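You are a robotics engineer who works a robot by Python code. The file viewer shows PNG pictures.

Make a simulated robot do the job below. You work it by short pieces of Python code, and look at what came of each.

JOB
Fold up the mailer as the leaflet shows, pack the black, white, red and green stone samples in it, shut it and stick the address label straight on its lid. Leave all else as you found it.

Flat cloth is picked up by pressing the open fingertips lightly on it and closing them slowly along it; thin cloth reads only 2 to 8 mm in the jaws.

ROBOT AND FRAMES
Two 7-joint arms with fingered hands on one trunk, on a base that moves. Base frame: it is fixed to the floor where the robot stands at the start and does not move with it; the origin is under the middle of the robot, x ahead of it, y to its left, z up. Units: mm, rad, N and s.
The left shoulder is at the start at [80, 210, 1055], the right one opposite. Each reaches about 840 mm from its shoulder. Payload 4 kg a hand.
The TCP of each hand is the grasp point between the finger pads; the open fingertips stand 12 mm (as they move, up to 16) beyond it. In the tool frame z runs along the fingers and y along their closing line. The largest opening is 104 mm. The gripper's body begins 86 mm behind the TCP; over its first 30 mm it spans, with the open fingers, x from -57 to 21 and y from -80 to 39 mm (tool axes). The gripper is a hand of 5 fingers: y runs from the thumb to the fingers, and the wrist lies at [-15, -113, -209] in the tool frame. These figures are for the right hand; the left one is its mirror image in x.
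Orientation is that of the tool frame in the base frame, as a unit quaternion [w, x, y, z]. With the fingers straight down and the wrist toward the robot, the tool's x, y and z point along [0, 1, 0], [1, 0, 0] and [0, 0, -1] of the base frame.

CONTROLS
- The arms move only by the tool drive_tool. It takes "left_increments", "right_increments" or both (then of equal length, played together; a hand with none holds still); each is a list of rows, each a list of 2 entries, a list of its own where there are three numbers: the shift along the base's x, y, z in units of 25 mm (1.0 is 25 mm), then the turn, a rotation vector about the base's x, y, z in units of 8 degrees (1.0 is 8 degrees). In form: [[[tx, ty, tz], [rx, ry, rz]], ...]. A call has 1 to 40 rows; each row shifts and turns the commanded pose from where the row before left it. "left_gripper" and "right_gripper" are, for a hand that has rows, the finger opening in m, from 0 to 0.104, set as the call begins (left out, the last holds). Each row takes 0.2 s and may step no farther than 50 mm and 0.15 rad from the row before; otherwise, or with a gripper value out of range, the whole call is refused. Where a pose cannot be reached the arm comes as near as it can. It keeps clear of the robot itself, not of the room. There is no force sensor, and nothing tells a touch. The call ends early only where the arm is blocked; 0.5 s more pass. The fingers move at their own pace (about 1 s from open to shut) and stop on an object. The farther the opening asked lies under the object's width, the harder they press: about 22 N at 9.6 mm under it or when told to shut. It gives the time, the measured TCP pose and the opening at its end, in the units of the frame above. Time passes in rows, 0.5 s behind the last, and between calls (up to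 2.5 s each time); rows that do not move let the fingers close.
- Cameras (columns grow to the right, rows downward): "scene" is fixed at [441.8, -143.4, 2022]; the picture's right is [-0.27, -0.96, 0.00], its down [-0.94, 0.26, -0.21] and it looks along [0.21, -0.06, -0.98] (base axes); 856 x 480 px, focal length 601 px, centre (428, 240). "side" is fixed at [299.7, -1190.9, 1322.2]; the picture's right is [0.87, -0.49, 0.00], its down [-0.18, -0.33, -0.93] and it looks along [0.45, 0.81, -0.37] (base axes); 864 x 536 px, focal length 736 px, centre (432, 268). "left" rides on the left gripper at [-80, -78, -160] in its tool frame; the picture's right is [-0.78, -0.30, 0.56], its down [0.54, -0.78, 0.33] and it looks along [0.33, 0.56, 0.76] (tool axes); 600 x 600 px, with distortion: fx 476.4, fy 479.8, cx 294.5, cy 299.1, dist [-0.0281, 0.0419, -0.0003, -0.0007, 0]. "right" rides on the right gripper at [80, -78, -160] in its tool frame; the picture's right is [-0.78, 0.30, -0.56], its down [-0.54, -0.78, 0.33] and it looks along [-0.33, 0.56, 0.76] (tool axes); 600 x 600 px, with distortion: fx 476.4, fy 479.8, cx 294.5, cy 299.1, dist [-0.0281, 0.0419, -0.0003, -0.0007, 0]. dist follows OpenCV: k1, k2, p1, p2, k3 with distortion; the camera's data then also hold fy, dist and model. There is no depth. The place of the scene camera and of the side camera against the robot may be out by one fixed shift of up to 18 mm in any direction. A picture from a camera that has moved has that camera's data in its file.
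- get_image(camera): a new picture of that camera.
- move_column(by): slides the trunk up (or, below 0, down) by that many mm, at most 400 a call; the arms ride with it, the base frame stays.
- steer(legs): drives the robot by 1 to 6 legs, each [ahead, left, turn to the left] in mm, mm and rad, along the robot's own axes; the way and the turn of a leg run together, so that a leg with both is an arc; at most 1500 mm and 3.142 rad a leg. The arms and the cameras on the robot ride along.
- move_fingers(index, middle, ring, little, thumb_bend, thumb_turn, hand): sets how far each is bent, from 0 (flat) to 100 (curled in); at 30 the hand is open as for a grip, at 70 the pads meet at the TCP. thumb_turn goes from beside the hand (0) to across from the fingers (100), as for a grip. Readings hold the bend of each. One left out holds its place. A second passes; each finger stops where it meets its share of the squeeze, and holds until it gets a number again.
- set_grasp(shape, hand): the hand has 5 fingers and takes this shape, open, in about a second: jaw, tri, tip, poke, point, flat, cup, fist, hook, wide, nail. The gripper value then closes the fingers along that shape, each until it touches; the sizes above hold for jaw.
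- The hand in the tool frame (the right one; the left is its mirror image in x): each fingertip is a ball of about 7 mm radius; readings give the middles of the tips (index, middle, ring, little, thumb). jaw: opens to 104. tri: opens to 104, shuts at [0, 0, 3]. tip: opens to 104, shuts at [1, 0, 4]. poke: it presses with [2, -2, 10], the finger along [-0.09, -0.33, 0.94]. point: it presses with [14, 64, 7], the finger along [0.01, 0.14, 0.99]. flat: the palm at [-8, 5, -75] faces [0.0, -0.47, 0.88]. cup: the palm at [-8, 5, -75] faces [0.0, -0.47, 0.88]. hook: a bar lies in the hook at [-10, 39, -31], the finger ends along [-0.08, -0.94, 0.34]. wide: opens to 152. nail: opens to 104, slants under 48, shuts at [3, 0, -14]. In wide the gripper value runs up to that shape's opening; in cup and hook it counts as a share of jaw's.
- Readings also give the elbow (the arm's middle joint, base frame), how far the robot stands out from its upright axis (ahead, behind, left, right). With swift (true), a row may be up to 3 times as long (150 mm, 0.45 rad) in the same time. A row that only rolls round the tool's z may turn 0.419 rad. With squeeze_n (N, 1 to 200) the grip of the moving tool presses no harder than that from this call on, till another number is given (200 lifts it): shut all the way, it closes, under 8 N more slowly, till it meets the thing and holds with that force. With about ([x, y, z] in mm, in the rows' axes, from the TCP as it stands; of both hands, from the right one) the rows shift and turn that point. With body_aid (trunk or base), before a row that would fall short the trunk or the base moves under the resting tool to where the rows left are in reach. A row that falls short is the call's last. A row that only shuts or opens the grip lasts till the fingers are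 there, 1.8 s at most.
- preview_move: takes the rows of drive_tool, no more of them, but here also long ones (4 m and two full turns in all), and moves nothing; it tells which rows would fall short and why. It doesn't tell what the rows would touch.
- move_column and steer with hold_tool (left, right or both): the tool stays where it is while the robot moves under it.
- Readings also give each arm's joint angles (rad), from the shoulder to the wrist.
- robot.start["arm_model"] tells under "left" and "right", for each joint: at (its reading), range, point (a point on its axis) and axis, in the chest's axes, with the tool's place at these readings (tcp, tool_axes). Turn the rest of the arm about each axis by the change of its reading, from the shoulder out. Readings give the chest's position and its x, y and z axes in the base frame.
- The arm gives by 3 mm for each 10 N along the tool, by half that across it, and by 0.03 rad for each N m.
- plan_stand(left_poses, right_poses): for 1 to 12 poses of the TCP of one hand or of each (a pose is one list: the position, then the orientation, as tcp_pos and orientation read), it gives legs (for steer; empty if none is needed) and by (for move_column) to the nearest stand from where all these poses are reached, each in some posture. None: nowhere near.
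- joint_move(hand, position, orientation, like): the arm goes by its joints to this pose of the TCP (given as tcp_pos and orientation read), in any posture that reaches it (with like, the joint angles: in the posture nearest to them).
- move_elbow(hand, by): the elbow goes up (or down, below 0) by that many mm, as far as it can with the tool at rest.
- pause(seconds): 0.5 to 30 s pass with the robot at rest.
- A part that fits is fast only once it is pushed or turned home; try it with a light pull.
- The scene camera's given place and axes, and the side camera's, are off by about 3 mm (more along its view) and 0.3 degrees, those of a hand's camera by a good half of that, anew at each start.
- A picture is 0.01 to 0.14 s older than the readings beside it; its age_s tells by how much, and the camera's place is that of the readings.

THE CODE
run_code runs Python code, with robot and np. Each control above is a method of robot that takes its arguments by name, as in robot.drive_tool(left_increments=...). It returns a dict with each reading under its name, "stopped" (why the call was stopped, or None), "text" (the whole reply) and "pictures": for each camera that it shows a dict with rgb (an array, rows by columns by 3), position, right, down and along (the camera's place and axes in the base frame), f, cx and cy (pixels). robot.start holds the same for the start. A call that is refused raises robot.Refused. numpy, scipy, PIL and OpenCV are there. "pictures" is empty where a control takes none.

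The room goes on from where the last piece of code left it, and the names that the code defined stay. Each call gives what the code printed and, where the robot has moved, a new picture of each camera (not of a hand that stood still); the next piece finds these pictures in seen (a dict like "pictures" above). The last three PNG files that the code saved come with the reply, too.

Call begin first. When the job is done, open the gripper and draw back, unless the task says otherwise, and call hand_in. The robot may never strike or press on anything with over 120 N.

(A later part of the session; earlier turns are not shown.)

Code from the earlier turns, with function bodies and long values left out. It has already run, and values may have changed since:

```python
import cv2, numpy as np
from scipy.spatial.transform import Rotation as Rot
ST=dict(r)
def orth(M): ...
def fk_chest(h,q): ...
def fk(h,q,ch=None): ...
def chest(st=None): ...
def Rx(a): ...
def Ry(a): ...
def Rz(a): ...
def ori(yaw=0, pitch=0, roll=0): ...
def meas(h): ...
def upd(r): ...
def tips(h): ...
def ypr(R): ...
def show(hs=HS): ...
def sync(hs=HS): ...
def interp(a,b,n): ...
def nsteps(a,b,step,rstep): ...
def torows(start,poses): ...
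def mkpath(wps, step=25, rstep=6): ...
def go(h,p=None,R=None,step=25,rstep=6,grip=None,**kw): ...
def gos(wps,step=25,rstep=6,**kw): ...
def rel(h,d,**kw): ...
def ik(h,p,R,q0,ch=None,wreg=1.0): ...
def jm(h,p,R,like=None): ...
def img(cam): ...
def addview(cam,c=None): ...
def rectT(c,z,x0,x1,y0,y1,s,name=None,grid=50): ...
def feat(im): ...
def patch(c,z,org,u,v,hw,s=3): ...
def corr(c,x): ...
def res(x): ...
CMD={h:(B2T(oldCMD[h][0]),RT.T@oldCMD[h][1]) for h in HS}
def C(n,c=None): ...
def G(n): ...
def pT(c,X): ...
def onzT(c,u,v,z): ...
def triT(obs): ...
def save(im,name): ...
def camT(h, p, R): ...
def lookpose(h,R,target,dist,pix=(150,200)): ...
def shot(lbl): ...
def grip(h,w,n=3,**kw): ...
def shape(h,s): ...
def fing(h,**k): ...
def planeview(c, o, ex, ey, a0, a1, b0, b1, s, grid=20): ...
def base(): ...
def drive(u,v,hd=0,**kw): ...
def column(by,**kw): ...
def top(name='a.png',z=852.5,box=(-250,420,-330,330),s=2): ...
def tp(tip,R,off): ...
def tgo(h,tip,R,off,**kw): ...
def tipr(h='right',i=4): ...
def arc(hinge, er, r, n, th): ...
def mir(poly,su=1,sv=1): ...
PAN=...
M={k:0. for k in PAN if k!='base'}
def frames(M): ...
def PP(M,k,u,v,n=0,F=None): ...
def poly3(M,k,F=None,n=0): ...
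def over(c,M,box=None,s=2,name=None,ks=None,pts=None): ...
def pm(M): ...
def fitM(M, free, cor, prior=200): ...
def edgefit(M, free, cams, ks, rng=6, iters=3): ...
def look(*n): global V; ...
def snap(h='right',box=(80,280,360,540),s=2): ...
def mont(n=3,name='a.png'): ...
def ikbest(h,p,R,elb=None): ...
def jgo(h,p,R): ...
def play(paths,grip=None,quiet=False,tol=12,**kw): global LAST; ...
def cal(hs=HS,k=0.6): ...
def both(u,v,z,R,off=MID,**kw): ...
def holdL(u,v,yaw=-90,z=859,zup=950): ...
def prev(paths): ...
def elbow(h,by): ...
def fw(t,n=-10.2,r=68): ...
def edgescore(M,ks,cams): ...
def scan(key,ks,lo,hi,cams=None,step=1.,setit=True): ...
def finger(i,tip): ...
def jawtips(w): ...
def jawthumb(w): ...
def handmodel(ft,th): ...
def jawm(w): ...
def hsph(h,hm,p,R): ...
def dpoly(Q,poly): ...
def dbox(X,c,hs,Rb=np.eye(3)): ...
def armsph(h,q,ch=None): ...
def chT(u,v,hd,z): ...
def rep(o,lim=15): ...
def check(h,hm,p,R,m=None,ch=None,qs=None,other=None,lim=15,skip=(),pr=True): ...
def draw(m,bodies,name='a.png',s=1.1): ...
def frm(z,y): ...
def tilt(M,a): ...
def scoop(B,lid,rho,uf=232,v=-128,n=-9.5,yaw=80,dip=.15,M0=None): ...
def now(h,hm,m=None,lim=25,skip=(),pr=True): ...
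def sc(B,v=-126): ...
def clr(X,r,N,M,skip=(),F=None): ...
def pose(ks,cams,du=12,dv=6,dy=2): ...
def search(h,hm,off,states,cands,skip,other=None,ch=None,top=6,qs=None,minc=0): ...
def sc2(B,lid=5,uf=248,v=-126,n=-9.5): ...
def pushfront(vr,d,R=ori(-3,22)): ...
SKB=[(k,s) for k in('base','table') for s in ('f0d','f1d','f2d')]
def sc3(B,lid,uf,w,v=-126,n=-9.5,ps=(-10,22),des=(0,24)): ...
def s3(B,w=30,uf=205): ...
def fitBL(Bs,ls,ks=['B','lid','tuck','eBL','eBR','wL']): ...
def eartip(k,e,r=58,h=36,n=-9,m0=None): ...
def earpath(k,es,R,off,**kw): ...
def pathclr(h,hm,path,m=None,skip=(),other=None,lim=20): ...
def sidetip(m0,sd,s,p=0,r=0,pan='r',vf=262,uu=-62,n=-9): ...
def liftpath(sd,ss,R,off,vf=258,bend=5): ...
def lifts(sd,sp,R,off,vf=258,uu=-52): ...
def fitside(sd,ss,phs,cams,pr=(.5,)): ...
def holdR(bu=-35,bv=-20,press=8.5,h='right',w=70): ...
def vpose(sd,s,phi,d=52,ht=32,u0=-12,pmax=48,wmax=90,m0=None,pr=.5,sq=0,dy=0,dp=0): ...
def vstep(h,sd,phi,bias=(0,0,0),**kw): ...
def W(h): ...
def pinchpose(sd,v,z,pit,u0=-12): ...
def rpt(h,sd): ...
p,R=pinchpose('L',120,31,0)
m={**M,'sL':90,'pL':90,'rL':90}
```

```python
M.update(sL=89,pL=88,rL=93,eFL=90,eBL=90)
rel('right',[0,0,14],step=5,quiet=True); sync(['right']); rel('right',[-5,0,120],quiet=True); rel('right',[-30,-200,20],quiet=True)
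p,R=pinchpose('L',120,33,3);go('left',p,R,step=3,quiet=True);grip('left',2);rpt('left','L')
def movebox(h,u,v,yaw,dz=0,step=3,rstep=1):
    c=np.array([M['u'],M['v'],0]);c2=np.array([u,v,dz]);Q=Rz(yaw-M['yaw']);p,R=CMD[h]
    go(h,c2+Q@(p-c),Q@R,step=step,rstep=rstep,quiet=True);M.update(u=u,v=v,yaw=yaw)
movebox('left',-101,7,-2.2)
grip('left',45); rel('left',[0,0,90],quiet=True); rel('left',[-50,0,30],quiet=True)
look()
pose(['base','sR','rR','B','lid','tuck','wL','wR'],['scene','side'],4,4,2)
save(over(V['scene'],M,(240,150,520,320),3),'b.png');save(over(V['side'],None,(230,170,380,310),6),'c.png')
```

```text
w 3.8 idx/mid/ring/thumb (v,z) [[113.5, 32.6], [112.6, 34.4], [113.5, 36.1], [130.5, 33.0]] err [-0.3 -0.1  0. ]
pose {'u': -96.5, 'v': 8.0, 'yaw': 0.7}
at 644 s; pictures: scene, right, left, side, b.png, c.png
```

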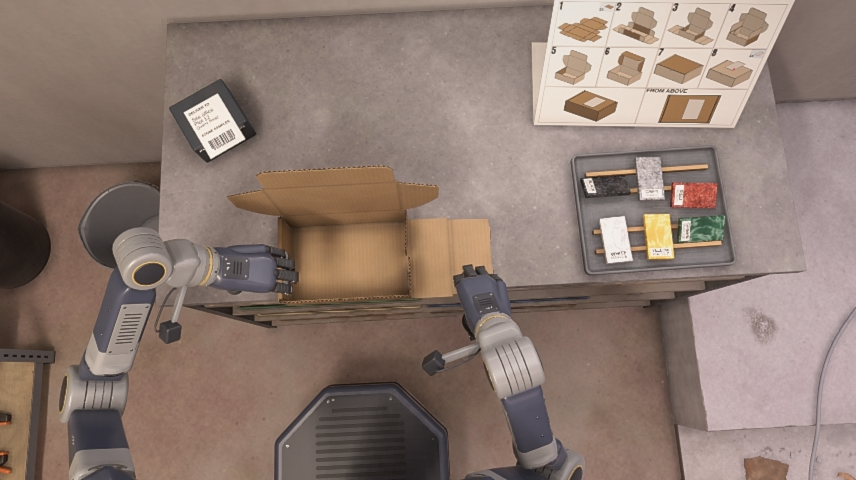

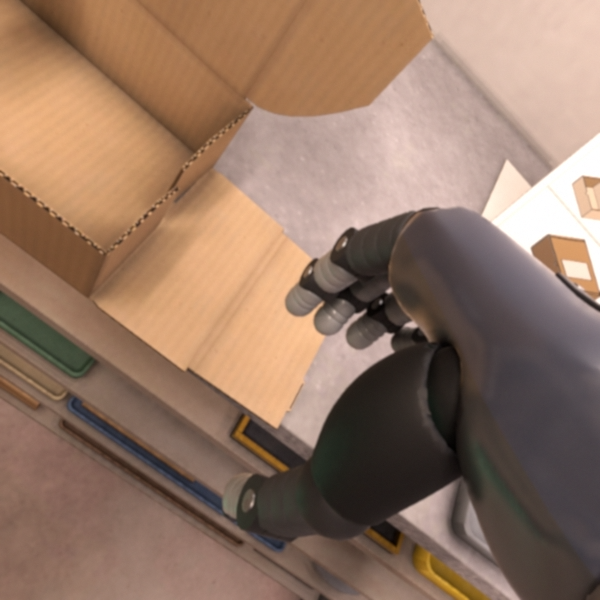

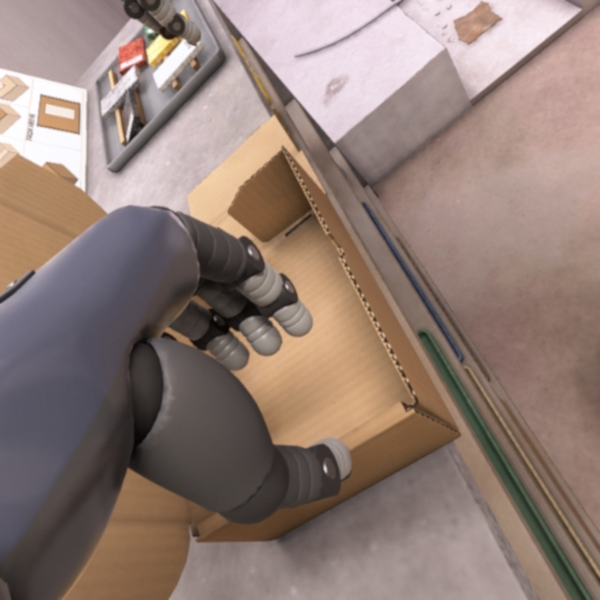

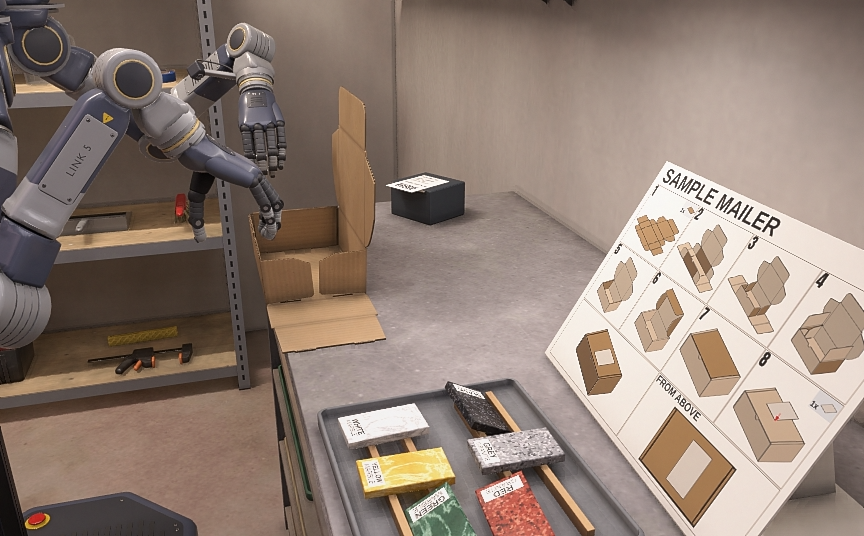

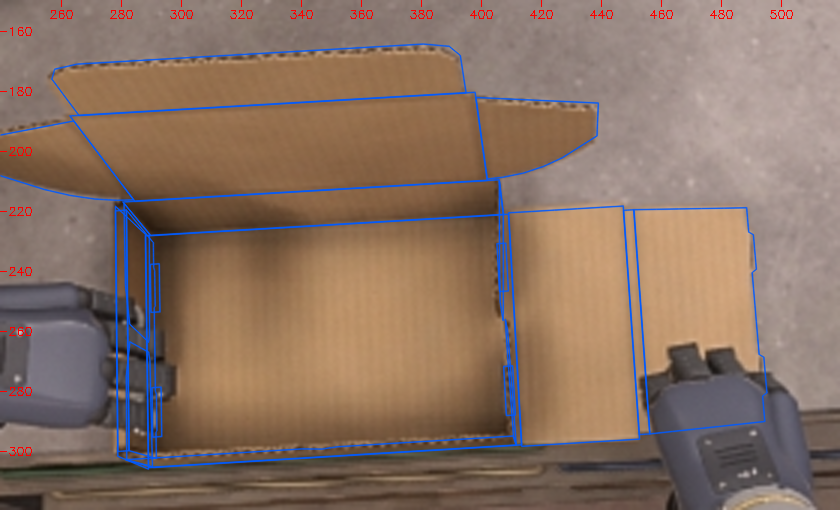

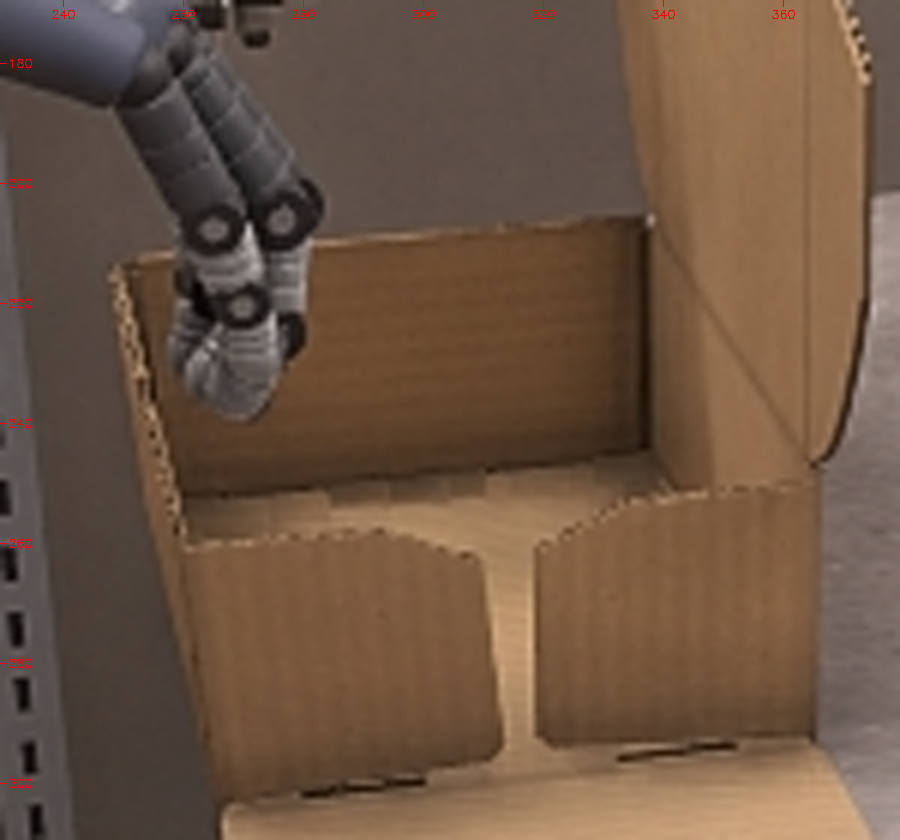

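```python
CAMT={'right':(np.array([80,-78,-160.]),np.array([[-.78,.30,-.56],[-.54,-.78,.33],[-.33,.56,.76]])),'left':(np.array([-80,-78,-160.]),np.array([[-.78,-.30,.56],[.54,-.78,.33],[.33,.56,.76]]))}
def viewpose(h,target,vdir,dists=(170,200,240),hm='jaw',other=None,minc=14,pix=None,m=None,top=3,maxang=18,occl=True):
    # hand poses whose camera sees target along vdir (table frame) in the free part of the picture
    cp,CA=CAMT[h];vdir=np.array(vdir,float);vdir/=np.linalg.norm(vdir);res=[];m=m or M;F=frames(m);q0=np.array(ST[h+'_joint angles'])
    pxs=pix or ([(150,330),(130,200),(200,130),(140,450)] if h=='right' else [(450,330),(470,200),(400,130),(460,450)])
    for yaw in range(-105,106,15):
        for pit in range(-30,76,15):
            for rol in range(-45,46,15):
                R=ori(yaw,pit,rol)
                for px,py in pxs:
                    r=np.array([(px-294.5)/476,(py-299)/480,1.])@CA;r=R@r/np.linalg.norm(r);a=np.degrees(np.arccos(np.clip(r@vdir,-1,1)))
                    if a>maxang: continue
                    for d in dists:
                        p=target-d*r-R@cp;X,rr,N=hsph(h,hm,p,R);o=clr(X,rr,N,m,(),F);c=min(v[0] for v in o.values())
                        if other is not None: c=min(c,(np.linalg.norm(X[:,None]-other[0][None],axis=2)-rr[:,None]-other[1][None]).min()-10)
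                        if c>minc: res.append((a+d/6+np.degrees(Rot.from_matrix(R@CMD[h][1].T).magnitude())/8,(yaw,pit,rol),p,d,c,a));break
    res.sort(key=lambda x:x[0]);out=[]
    for s,c_,p,d,c,a in res[:30]:
        q,e=ik(h,p,ori(*c_),q0,None,wreg=2)
        if e<.5 and abs(q[5])<1.85 and q[0]<1.7: print(c_,np.round(p),d,'clr %.0f ang %.0f'%(c,a),np.round(q,1).tolist());out.append((p,ori(*c_)))
        if len(out)>=top: break
    return out
rel('left',[-60,150,20],quiet=True)
Lb=now('left',jawm(45))
vp=viewpose('right',PP(M,'base',0,115,2),(0.25,1,-.9),hm=jawm(70),other=Lb)
```

```text
left now: 
(90, 30, -15) [-92. 115. 933.] 240 clr 19 ang 14 [0.4, 0.6, -0.9, 1.3, 1.5, -1.2, -1.4]
(105, 15, -15) [-95. 136. 932.] 240 clr 18 ang 15 [0.2, 0.8, -0.9, 1.2, 1.4, -1.3, -1.4]
at 645 s; pictures: scene, left, side
```

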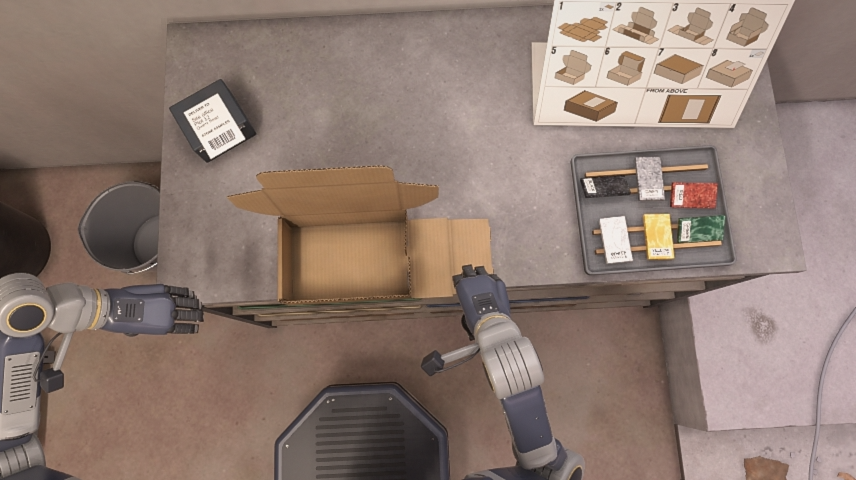

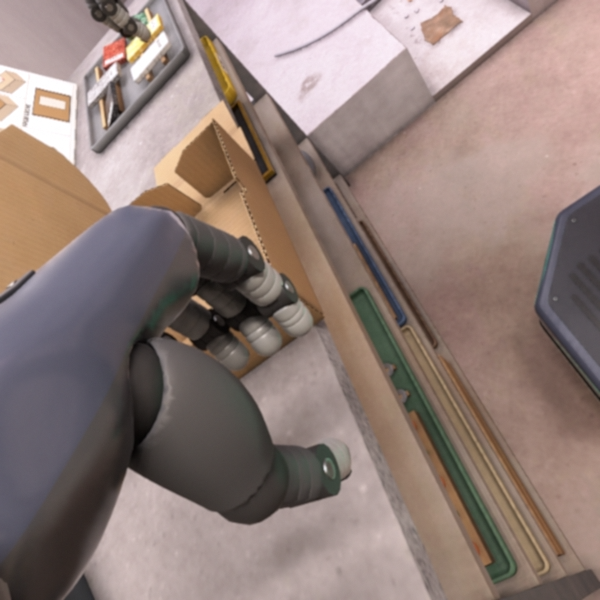

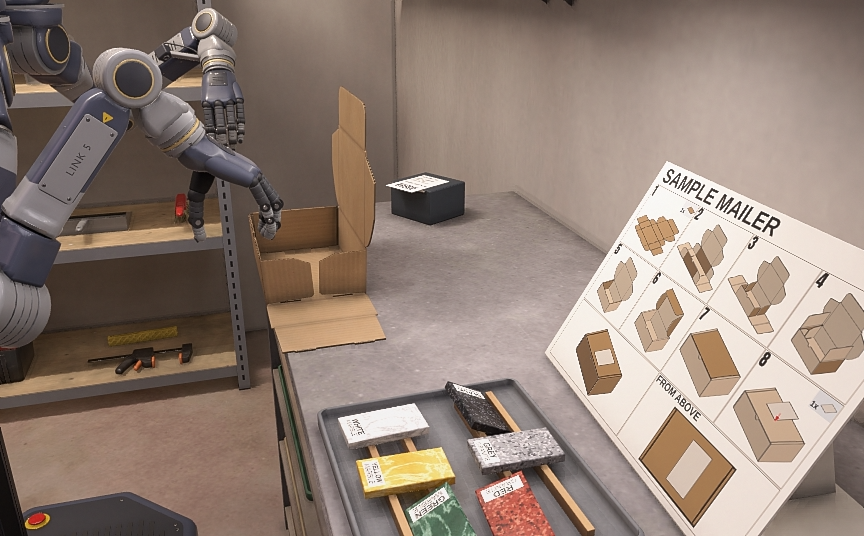

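```python
def visible(h,hm,p,R,pts,m=None,F=None,skipp=()):
    cp,CA=CAMT[h];c=p+R@cp;X,r,N=hsph(h,hm,p,R);k=~np.isin(N,['cam','brk']);X=X[k];r=r[k]+4;F=F or frames(m or M)
    for t in pts:
        d=t-c;L_=np.linalg.norm(d);d=d/L_;a=CA@(R.T@d)
        if a[2]<=0 or max(abs(a[0]/a[2]),abs(a[1]/a[2]))>.56: return False
        s=np.clip((X-c)@d,0,L_)
        if (np.linalg.norm(X-c-s[:,None]*d,axis=1)<r).any(): return False
        for k_ in PAN:
            if k_[0]=='o' or k_ in skipp: continue
            Rk,tk=F[k_];c2=(c-tk)@Rk;d2=d@Rk
            if abs(d2[2])<1e-6: continue
            s_=-c2[2]/d2[2]
            if 0<s_<L_-4 and dpoly((c2+s_*d2)[None],PAN[k_][3])[0]<4: return False
    return True
def viewpose(h,pts,vdir,hm='jaw',other=None,minc=14,m=None,top=3,n=2500,dr=(150,300),maxang=25,skipp=(),seed=0,rng=((-100,100),(-25,70),(-45,45))):
    rs=np.random.RandomState(seed);pts=np.array(pts,float);tg=pts.mean(0);cp,CA=CAMT[h];vdir=np.array(vdir,float);vdir/=np.linalg.norm(vdir);m=m or M;F=frames(m);res=[];q0=np.array(ST[h+'_joint angles']);tried=0
    for i in range(n*40):
        c_=[round(rs.uniform(*a)) for a in rng];R=ori(*c_);v=vdir+rs.randn(3)*np.radians(maxang)/2;v/=np.linalg.norm(v)
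        if (R@CA[2])@v<.82: continue
        tried+=1
        if tried>n: break
        d=rs.uniform(*dr);p=tg-d*v-R@cp
        if not visible(h,hm,p,R,pts,m,F,skipp): continue
        X,rr,N=hsph(h,hm,p,R);o=clr(X,rr,N,m,(),F);c=min(x[0] for x in o.values())
        if other is not None: c=min(c,(np.linalg.norm(X[:,None]-other[0][None],axis=2)-rr[:,None]-other[1][None]).min()-10)
        a=np.degrees(np.arccos(v@vdir))
        if c>minc: res.append((a/2+d/5+np.degrees(Rot.from_matrix(R@CMD[h][1].T).magnitude())/10,c_,p,d,c,a))
    res.sort(key=lambda x:x[0]);out=[]
    for s,c_,p,d,c,a in res[:30]:
        q,e=ik(h,p,ori(*c_),q0,None,wreg=2)
        if e<.5 and abs(q[5])<1.85 and q[0]<1.7: print(c_,np.round(p),'d %.0f clr %.0f ang %.0f'%(d,c,a),np.round(q,1).tolist());out.append((p,ori(*c_)))
        if len(out)>=top: break
    return out
vp=viewpose('right',[PP(M,'base',a,112,4) for a in (-55,-25,25,55)],(0.15,1,-.9),hm=jawm(70),other=Lb,n=1500)
```

```text
[79, 10, 6] [-98.  79. 955.] d 295 clr 19 ang 22 [0.4, 0.9, -0.9, 1.4, 1.3, -1.4, -0.7]
[90, 7, -4] [-92.  92. 958.] d 289 clr 21 ang 23 [0.3, 0.9, -0.9, 1.3, 1.3, -1.4, -0.9]
[0, -21, 16] [-104.   25.  948.] d 293 clr 18 ang 35 [0.4, 0.9, -1.0, 1.6, 0.8, -1.6, 0.8]
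at 645 s; pictures: none, as the robot has not moved
```

```python
p,R=vp[1]
pa=mkpath([{'right':(p+[-50,-120,70],R)},{'right':(p+[0,0,40],R)},{'right':(p,R)}],25,7)
if pathclr('right',jawm(70),pa['right'],other=Lb,lim=30)>10:
    play(pa);look('right');c=V['right']
    px=pT(c,np.array([PP(M,'base',a,116,2) for a in (-75,75)]));print(px)
    x0,y0=np.maximum(px.min(0)-50,0).astype(int);x1,y1=np.minimum(px.max(0)+50,600).astype(int)
    save(over(c,None,(x0,y0,x1,y1),3),'a.png');save(over(c,M,(x0,y0,x1,y1),3,ks=['base','o11','o-11','rL']),'b.png')
```

```text
right 20 rows: pL/f0d@19:21 sL/f0d@19:21 rL/f0d@19:21 eBL/f1d@19:28 wL/f3d@19:29
right p [-91.7  91.7 956.5] ypr [90.2  7.  -4. ] err [ 0.6 -0.2 -1.6] dR 0.2 w 71.3 q [0.35, 0.98, -1.03, 1.37, 1.37, -1.31, -0.87]
[[ 61.  305.9]
 [274.4 434.9]]
at 650 s; pictures: scene, right, side, a.png, b.png
```

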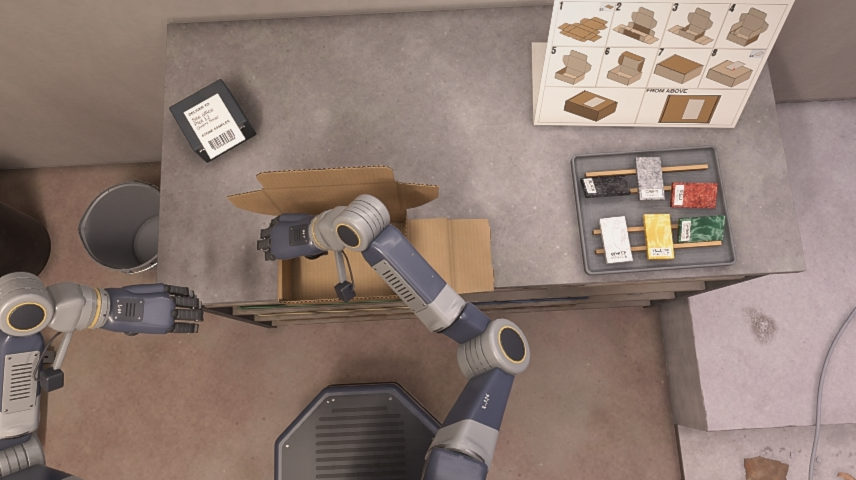

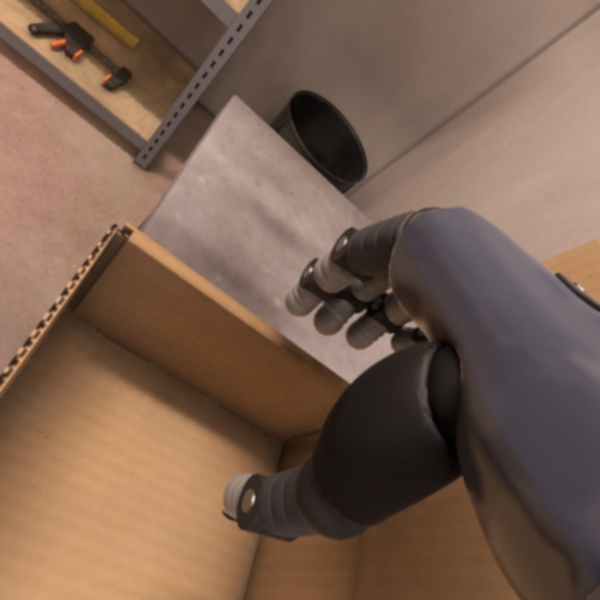

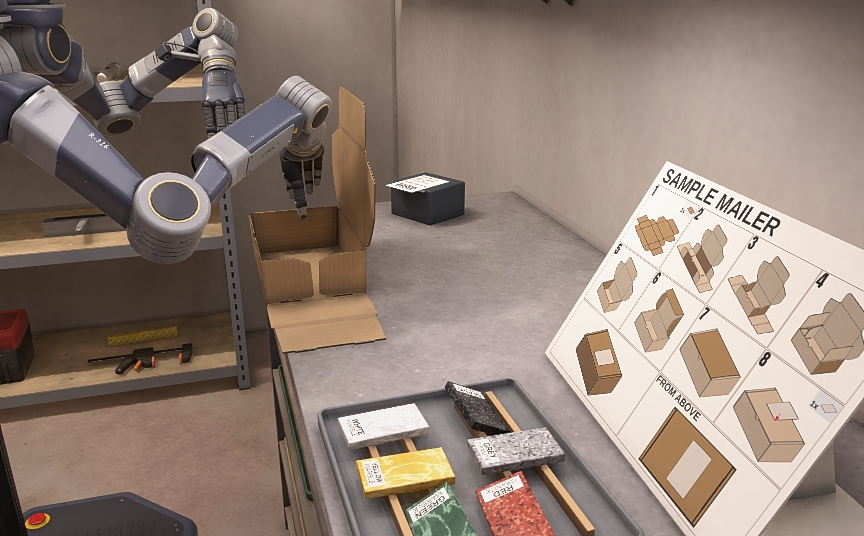

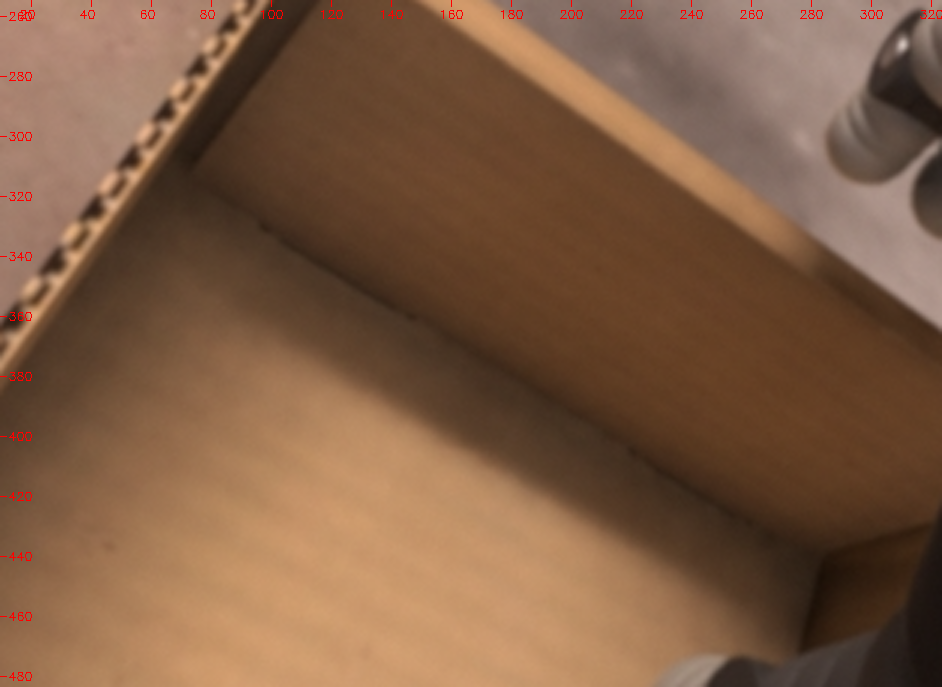

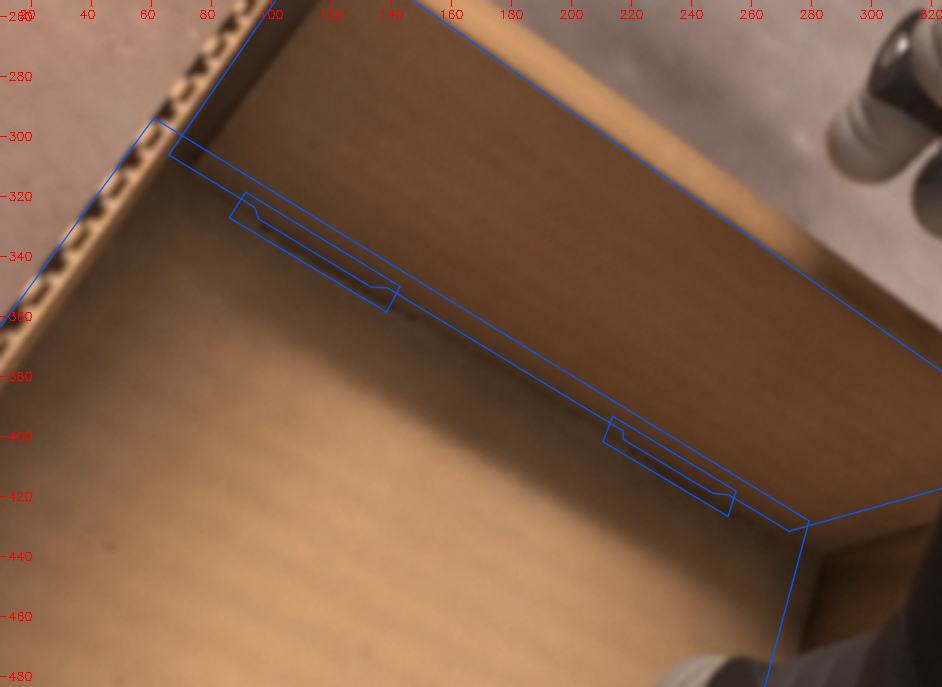

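```python
rel('right',[0,0,60],quiet=True); go('right',[-230,-260,1010],ori(45,40,20),quiet=True)
go('left',[-250,230,1020],ori(-10,0,0),quiet=True,grip=70)
drive(-606,-55,0); show(['left','right'])
shape('right','point')
Rb0=frames(M)['base'][0]
R=Rb0@ori(-3,-10,-3);off=np.array([11,42,4.]);th=PP(M,'base',-45,-62,18)
check('left',jawm(70),tp(th,R,off),R,M,lim=25)
th2=PP(M,'base',-69,-62,18)
check('left',jawm(70),tp(th2,R,off),R,M,lim=25)
```

```text
base (array([-607.8,  -55.7]), np.float64(-0.06588837482578079))
left p [-261.6  110.3 1020.1] ypr [-10.1   0.    0.4] err [0. 0. 0.] dR 0.0 w 70.7 q [1.09, 1.0, -1.31, 2.49, 0.8, -1.79, 0.85]
right p [-245.  -381.2 1009.2] ypr [45.2 40.1 19.8] err [0. 0. 0.] dR 0.0 w 71.3 q [1.6, 0.41, -0.66, 1.69, 1.72, -1.81, -0.82]
left [-182.  -63.  881.] ik 0 [0.3, 0.6, -1.2, 1.8, 0.2, -1.7, 1.0] base/f1d:9 table/f1d:12 F/tb:16
left [-206.  -64.  881.] ik 0 [0.3, 0.6, -1.2, 1.8, 0.2, -1.7, 1.0] F/f0d:1 base/f1d:9 table/f1d:13
at 662 s; pictures: scene, right, left, side
```

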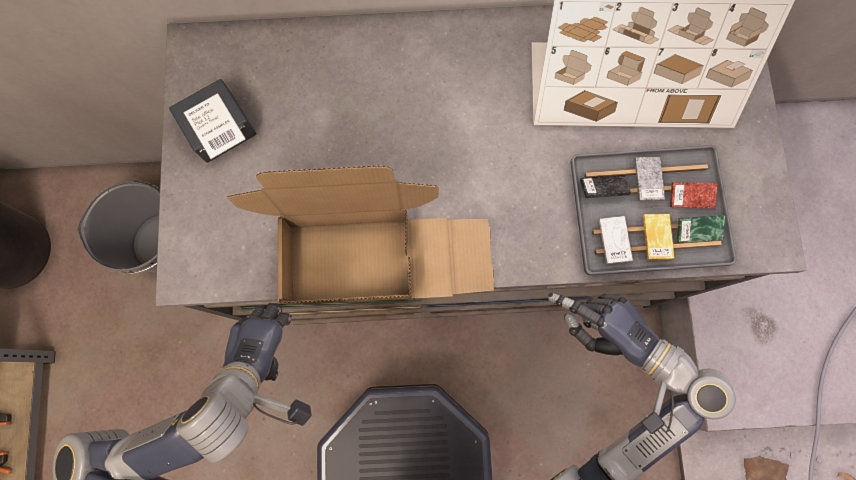

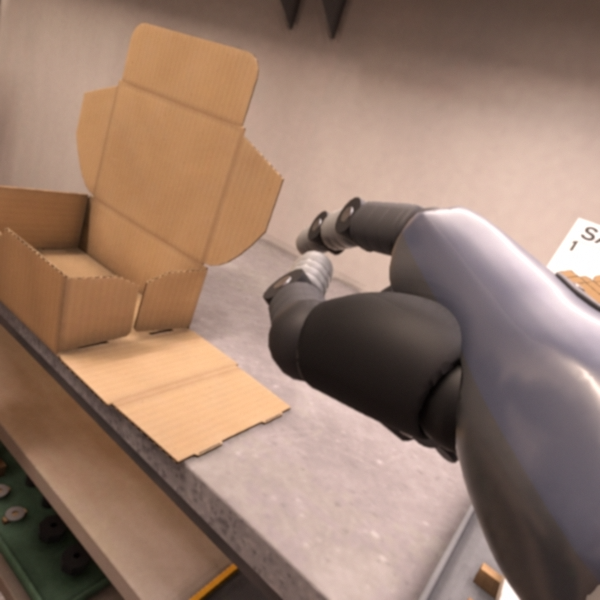

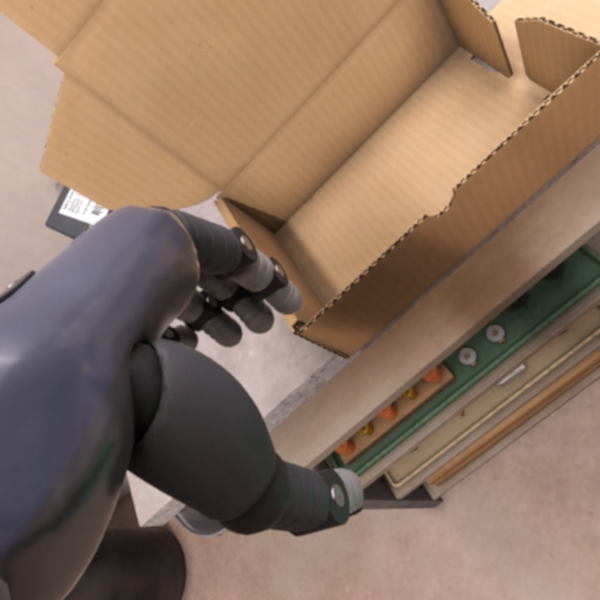

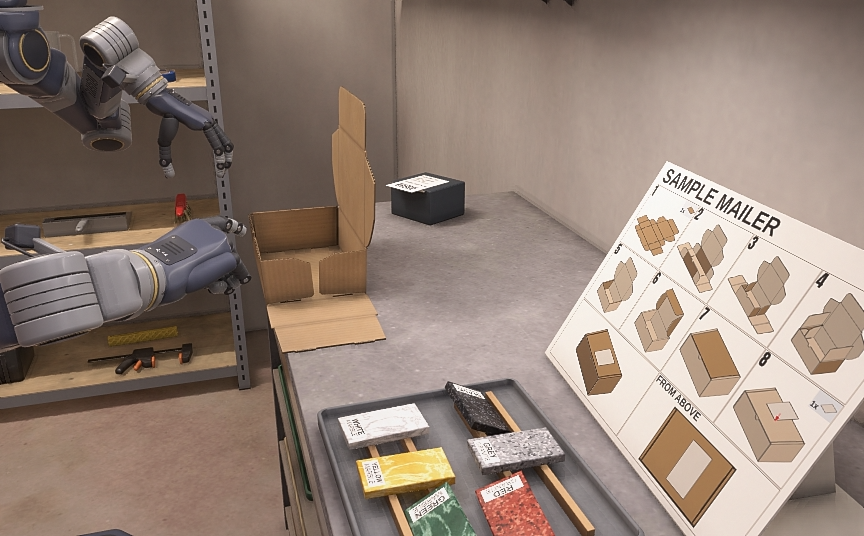

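```python
tgo('left',th+[0,0,110],R,off,quiet=True);cal('left');tgo('left',th,R,off,quiet=True);cal('left')
loc=(tips('left')-frames(M)['base'][1])@Rb0;print(np.round(loc,1));d=loc[:3,0].min()-(-77-0.7+7.3)
rel('left',Rb0@[-d+3,0,0],step=8,quiet=True);rel('left',Rb0@[-3-10,0,0],step=3,quiet=True);rel('left',Rb0@[14,0,0],step=5,quiet=True)
look();M['u']-=5;M['yaw']-=2
BOXK=['base','sR','rR','B','lid','tuck','wL','wR']
pose(BOXK,['scene','side'],8,6,4);scan('F',['F','eFR'],80,98,cams=['right','left'],step=.5)
print('edge',PP(M,'rR',-74,-258,0))
p,R_=meas('right');print(np.round((tips('right')-p)@R_,1))
save(over(V['right'],M,None,1.5),'a.png');save(over(V['scene'],M,(240,150,520,320),3),'b.png')
```

```text
[[ -46.7  -78.7   18.3]
 [ -46.9  -62.5   18.6]
 [ -44.   -46.7   21.1]
 [ -39.9  -31.    32.7]
 [-130.1  -68.3   34.5]]
pose {'u': -104.0, 'v': 8.5, 'yaw': -0.7}
F [(88.0, 10.2), (90.0, 8.1), (94.5, 0.1)]
edge [-181.1 -248.6  852. ]
[[ 14.   63.9  -0.8]
 [ -9.8  -7.3 -56.9]
 [-24.6  -9.7 -63.1]
 [-37.5  -8.9 -66.8]
 [ 18.4  31.  -26.9]]
at 670 s; pictures: scene, left, side, a.png, b.png
```

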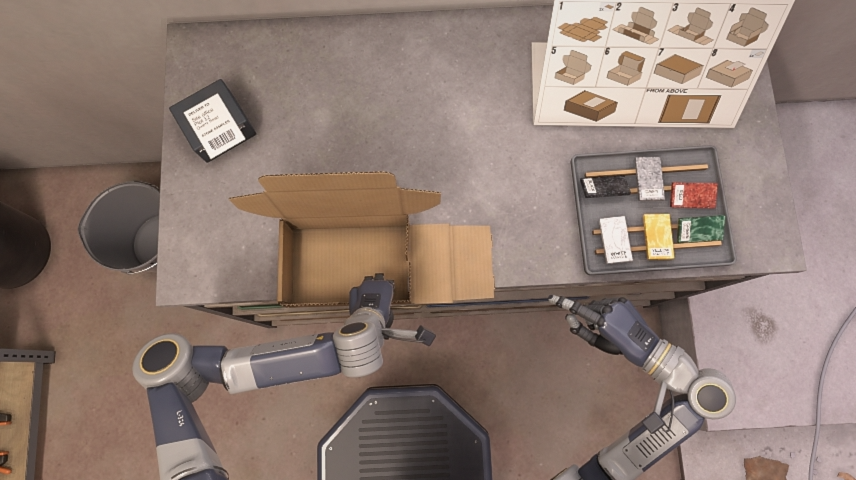

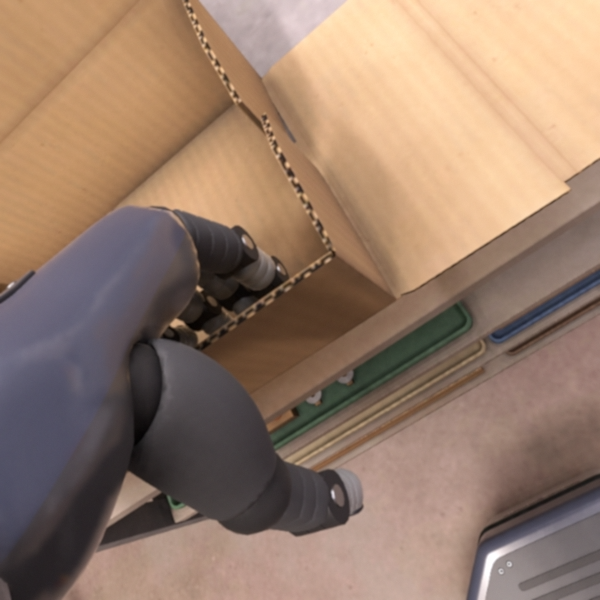

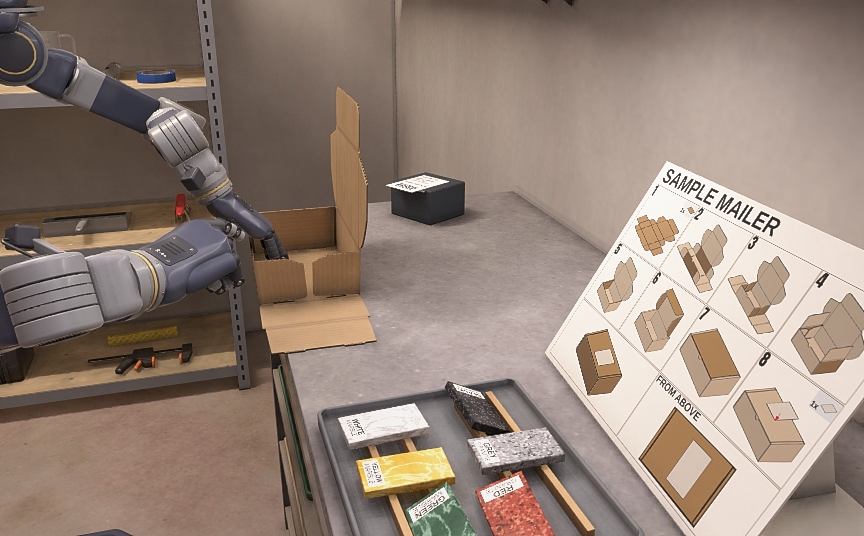

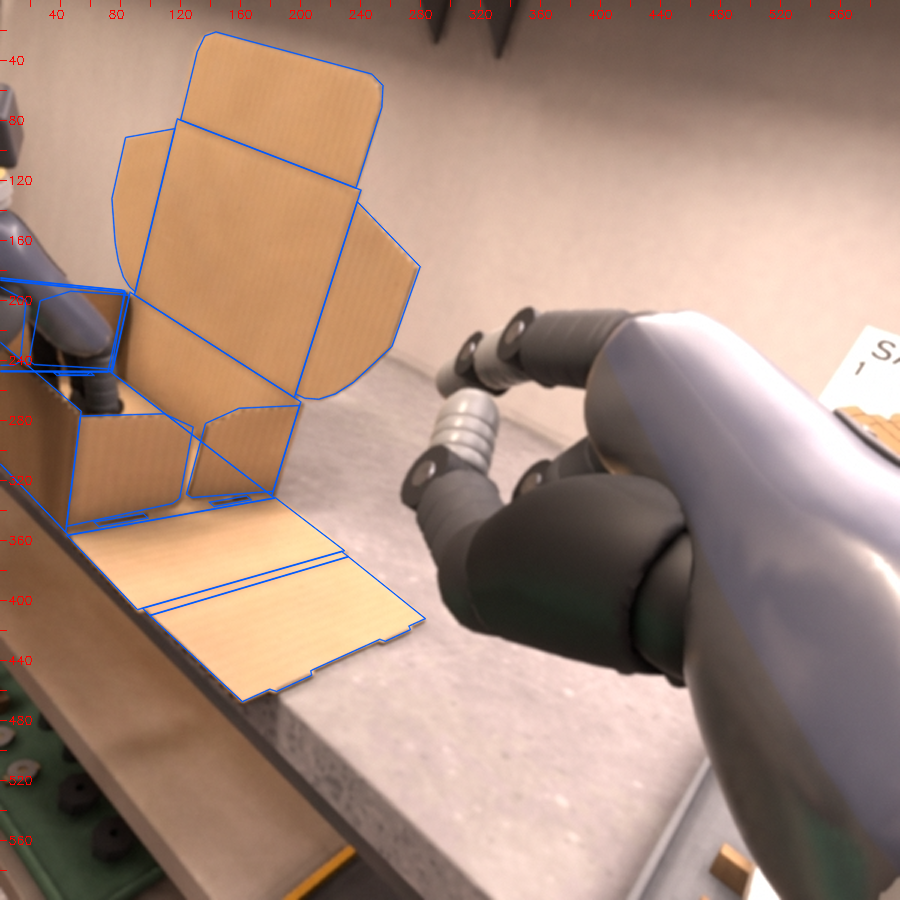

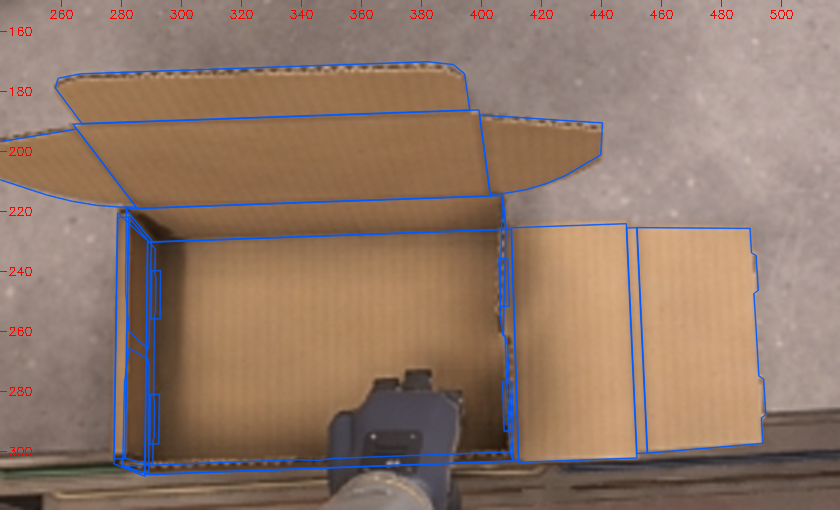

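```python
R=frames(M)['base'][0]@ori(-7,-2,-3);th=PP(M,'base',-35,20,8.8)
pa=mkpath([{'left':(tp(th+[-8,-75,25],R,off),R)},{'left':(tp(th+[0,0,14],R,off),R)}],12,4)
pathclr('left',jawm(70),pa['left'],skip=SKB)
play(pa,quiet=True);cal('left');rel('left',[0,0,-(tips('left')[:3,2].min()-860.3)-8.5],step=4)
Lb=now('left',jawm(70),skip=SKB)
RAR=ori(40,89,50);PT=np.array([14.2,64.3,-1.2])
t0=sidetip(M,'R',0,vf=258,uu=-63.5)[1];print(t0)
way=[{'right':(tp(t0+[-70,-50,70],RAR,PT),RAR)},{'right':(tp(t0+[-50,-25,-6],RAR,PT),RAR)},{'right':(tp(t0+[-22,-12,-6],RAR,PT),RAR)}]
pa=mkpath(way,22,6)
if pathclr('right','point',pa['right'],other=Lb,lim=30)>4:
    prev(pa)
    play(pa);cal('right');print(tips('right')[0]);now('right','point')
    look();save(over(V['right'],M,None,1.5),'a.png')
```

```text
left 10 rows: F/tb@9:15
left p [-179.4   23.5  865.4] ypr [-7.7 -0.6 -2.8] err [ 1.9 -1.8  8.1] dR 1.5 w 69.8 q [0.8, 1.04, -1.9, 1.97, 0.37, -1.23, 1.28]
left now: F/tb:9 base/f1m:13 table/f1m:16
[-170.6 -248.7  842.5]
right 16 rows: rR/f0d@15:10 table/f0d@15:25
every row is in reach
right fingertips at the last pose, as now bent (base frame): [[534.0, -282.0, 836.0], [465.0, -276.0, 773.0], [463.0, -285.0, 760.0], [463.0, -294.0, 751.0], [497.0, -271.0, 819.0]]
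right p [-219.3 -230.   786.1] ypr [40.2 89.1 49.9] err [-1.  -0.   1.8] dR 0.2 w 0.0 q [1.5, -0.28, -0.48, 0.83, 1.98, -1.63, -1.66]
[-193.5 -260.3  838. ]
right now: rR/f0d:10
at 679 s; pictures: scene, right, left, side, a.png
```

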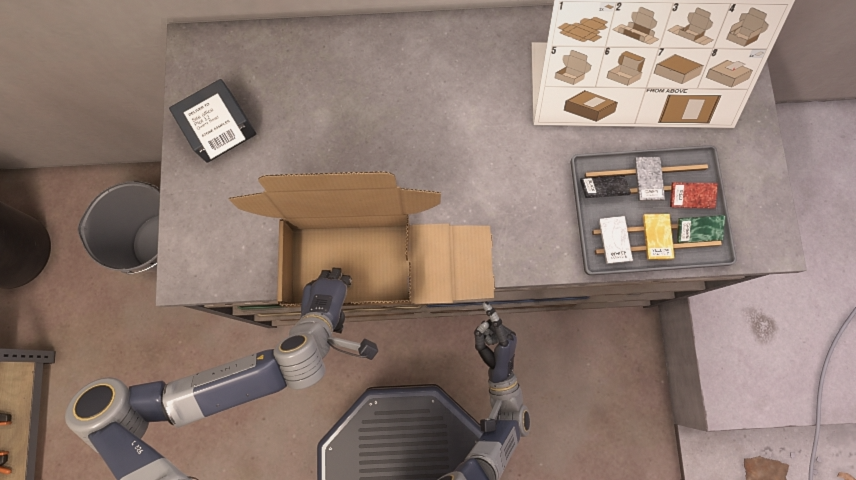

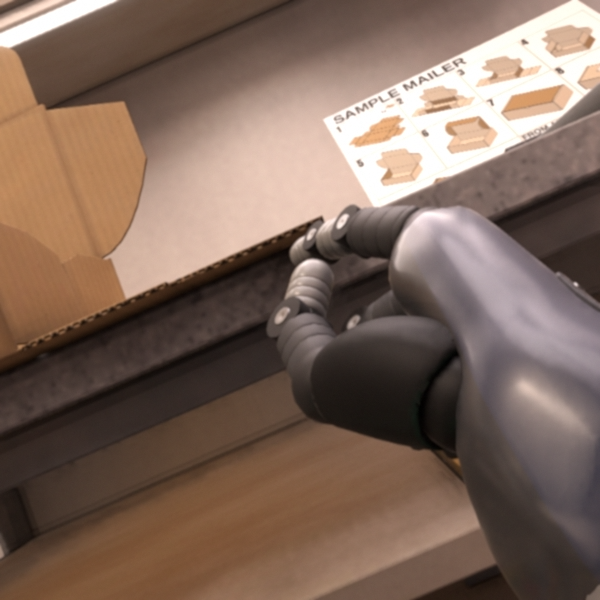

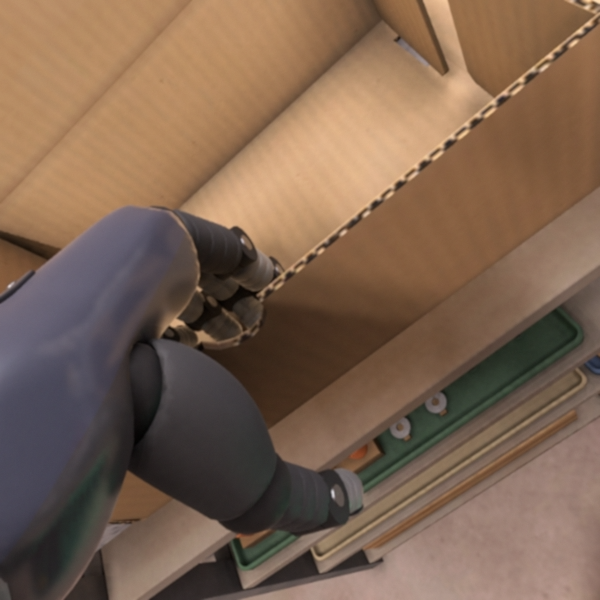

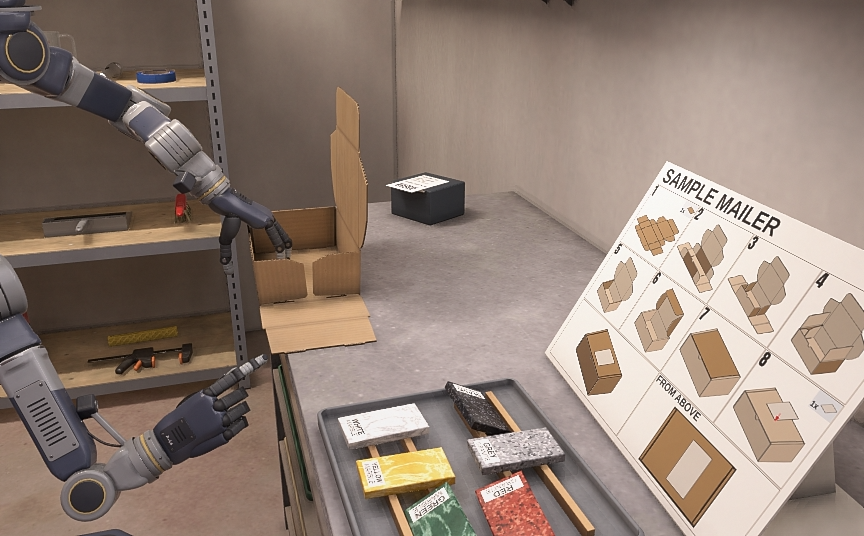

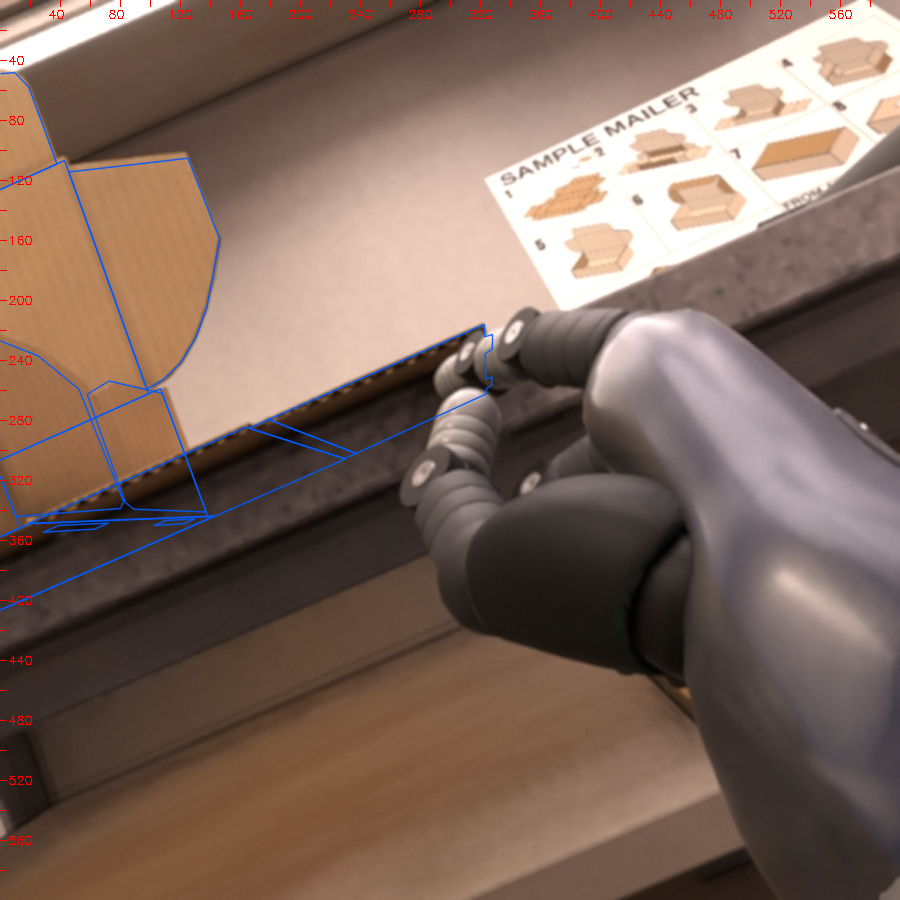

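```python
def liftpath(sd,ss,R,off,vf=258,bend=5,u1=-63.5):
    out=[]
    for s in ss:
        b=min(s/5,1)*min(s/4,bend);m,t=sidetip(M,sd,s,b,b,vf=vf,uu=np.interp(s,[0,9,25],[u1,u1,-50]))
        out.append((tp(t,R,off),R))
    return out
tgo('right',t0+[-1,0,-5],RAR,PT,step=6,quiet=True);print(tips('right')[0])
play({'right':liftpath('R',[0,2,4,6,9,12,16,20,24,28,32,36,40,45],RAR,PT)})
look();m={**M,'sR':45,'pR':5,'rR':5}
save(over(V['right'],m,None,1.5),'a.png');save(over(V['scene'],m,(240,150,520,320),3),'b.png')
LL=lifts('R',[(s,10+(s-45)/20) for s in np.arange(49,89.1,4)]+[(90,14),(90,18)],RAR,PT,uu=-58)
prev({'right':[x[1:] for x in LL]})
q=np.array(ST['right_joint angles'])
for m,p,R in LL[4::4]: _,q=check('right','point',p,R,m,qs=q,other=Lb,lim=40)
```

```text
[-170.7 -249.1  836.1]
right p [-181.9 -179.1  895.8] ypr [40.1 88.9 49.9] err [ 0.5 -0.3  0.2] dR 0.2 w 0.0 q [1.41, -0.59, -0.51, 1.4, 1.92, -1.38, -1.48]
every row is in reach
right fingertips at the last pose, as now bent (base frame): [[595.0, -138.0, 986.0], [527.0, -131.0, 922.0], [525.0, -141.0, 909.0], [525.0, -149.0, 900.0], [559.0, -126.0, 968.0]]
right [-190. -139.  923.] ik 0 [1.4, -0.7, -0.5, 1.5, 1.9, -1.3, -1.5] rR/f0d:0 pR/tm:20 sR/tm:24
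right [-189. -102.  934.] ik 0 [1.4, -0.8, -0.6, 1.5, 1.9, -1.3, -1.6] rR/f0d:1 sR/f1p:14 pR/f1p:14 F/f1m:24 eFR/f1m:24
right [-189.  -75.  935.] ik 0 [1.4, -0.9, -0.6, 1.5, 1.9, -1.3, -1.7] rR/f0d:1 sR/f2p:6 eFR/f2p:6 F/f2p:6 pR/f2p:10
at 683 s; pictures: scene, right, side, a.png, b.png
```

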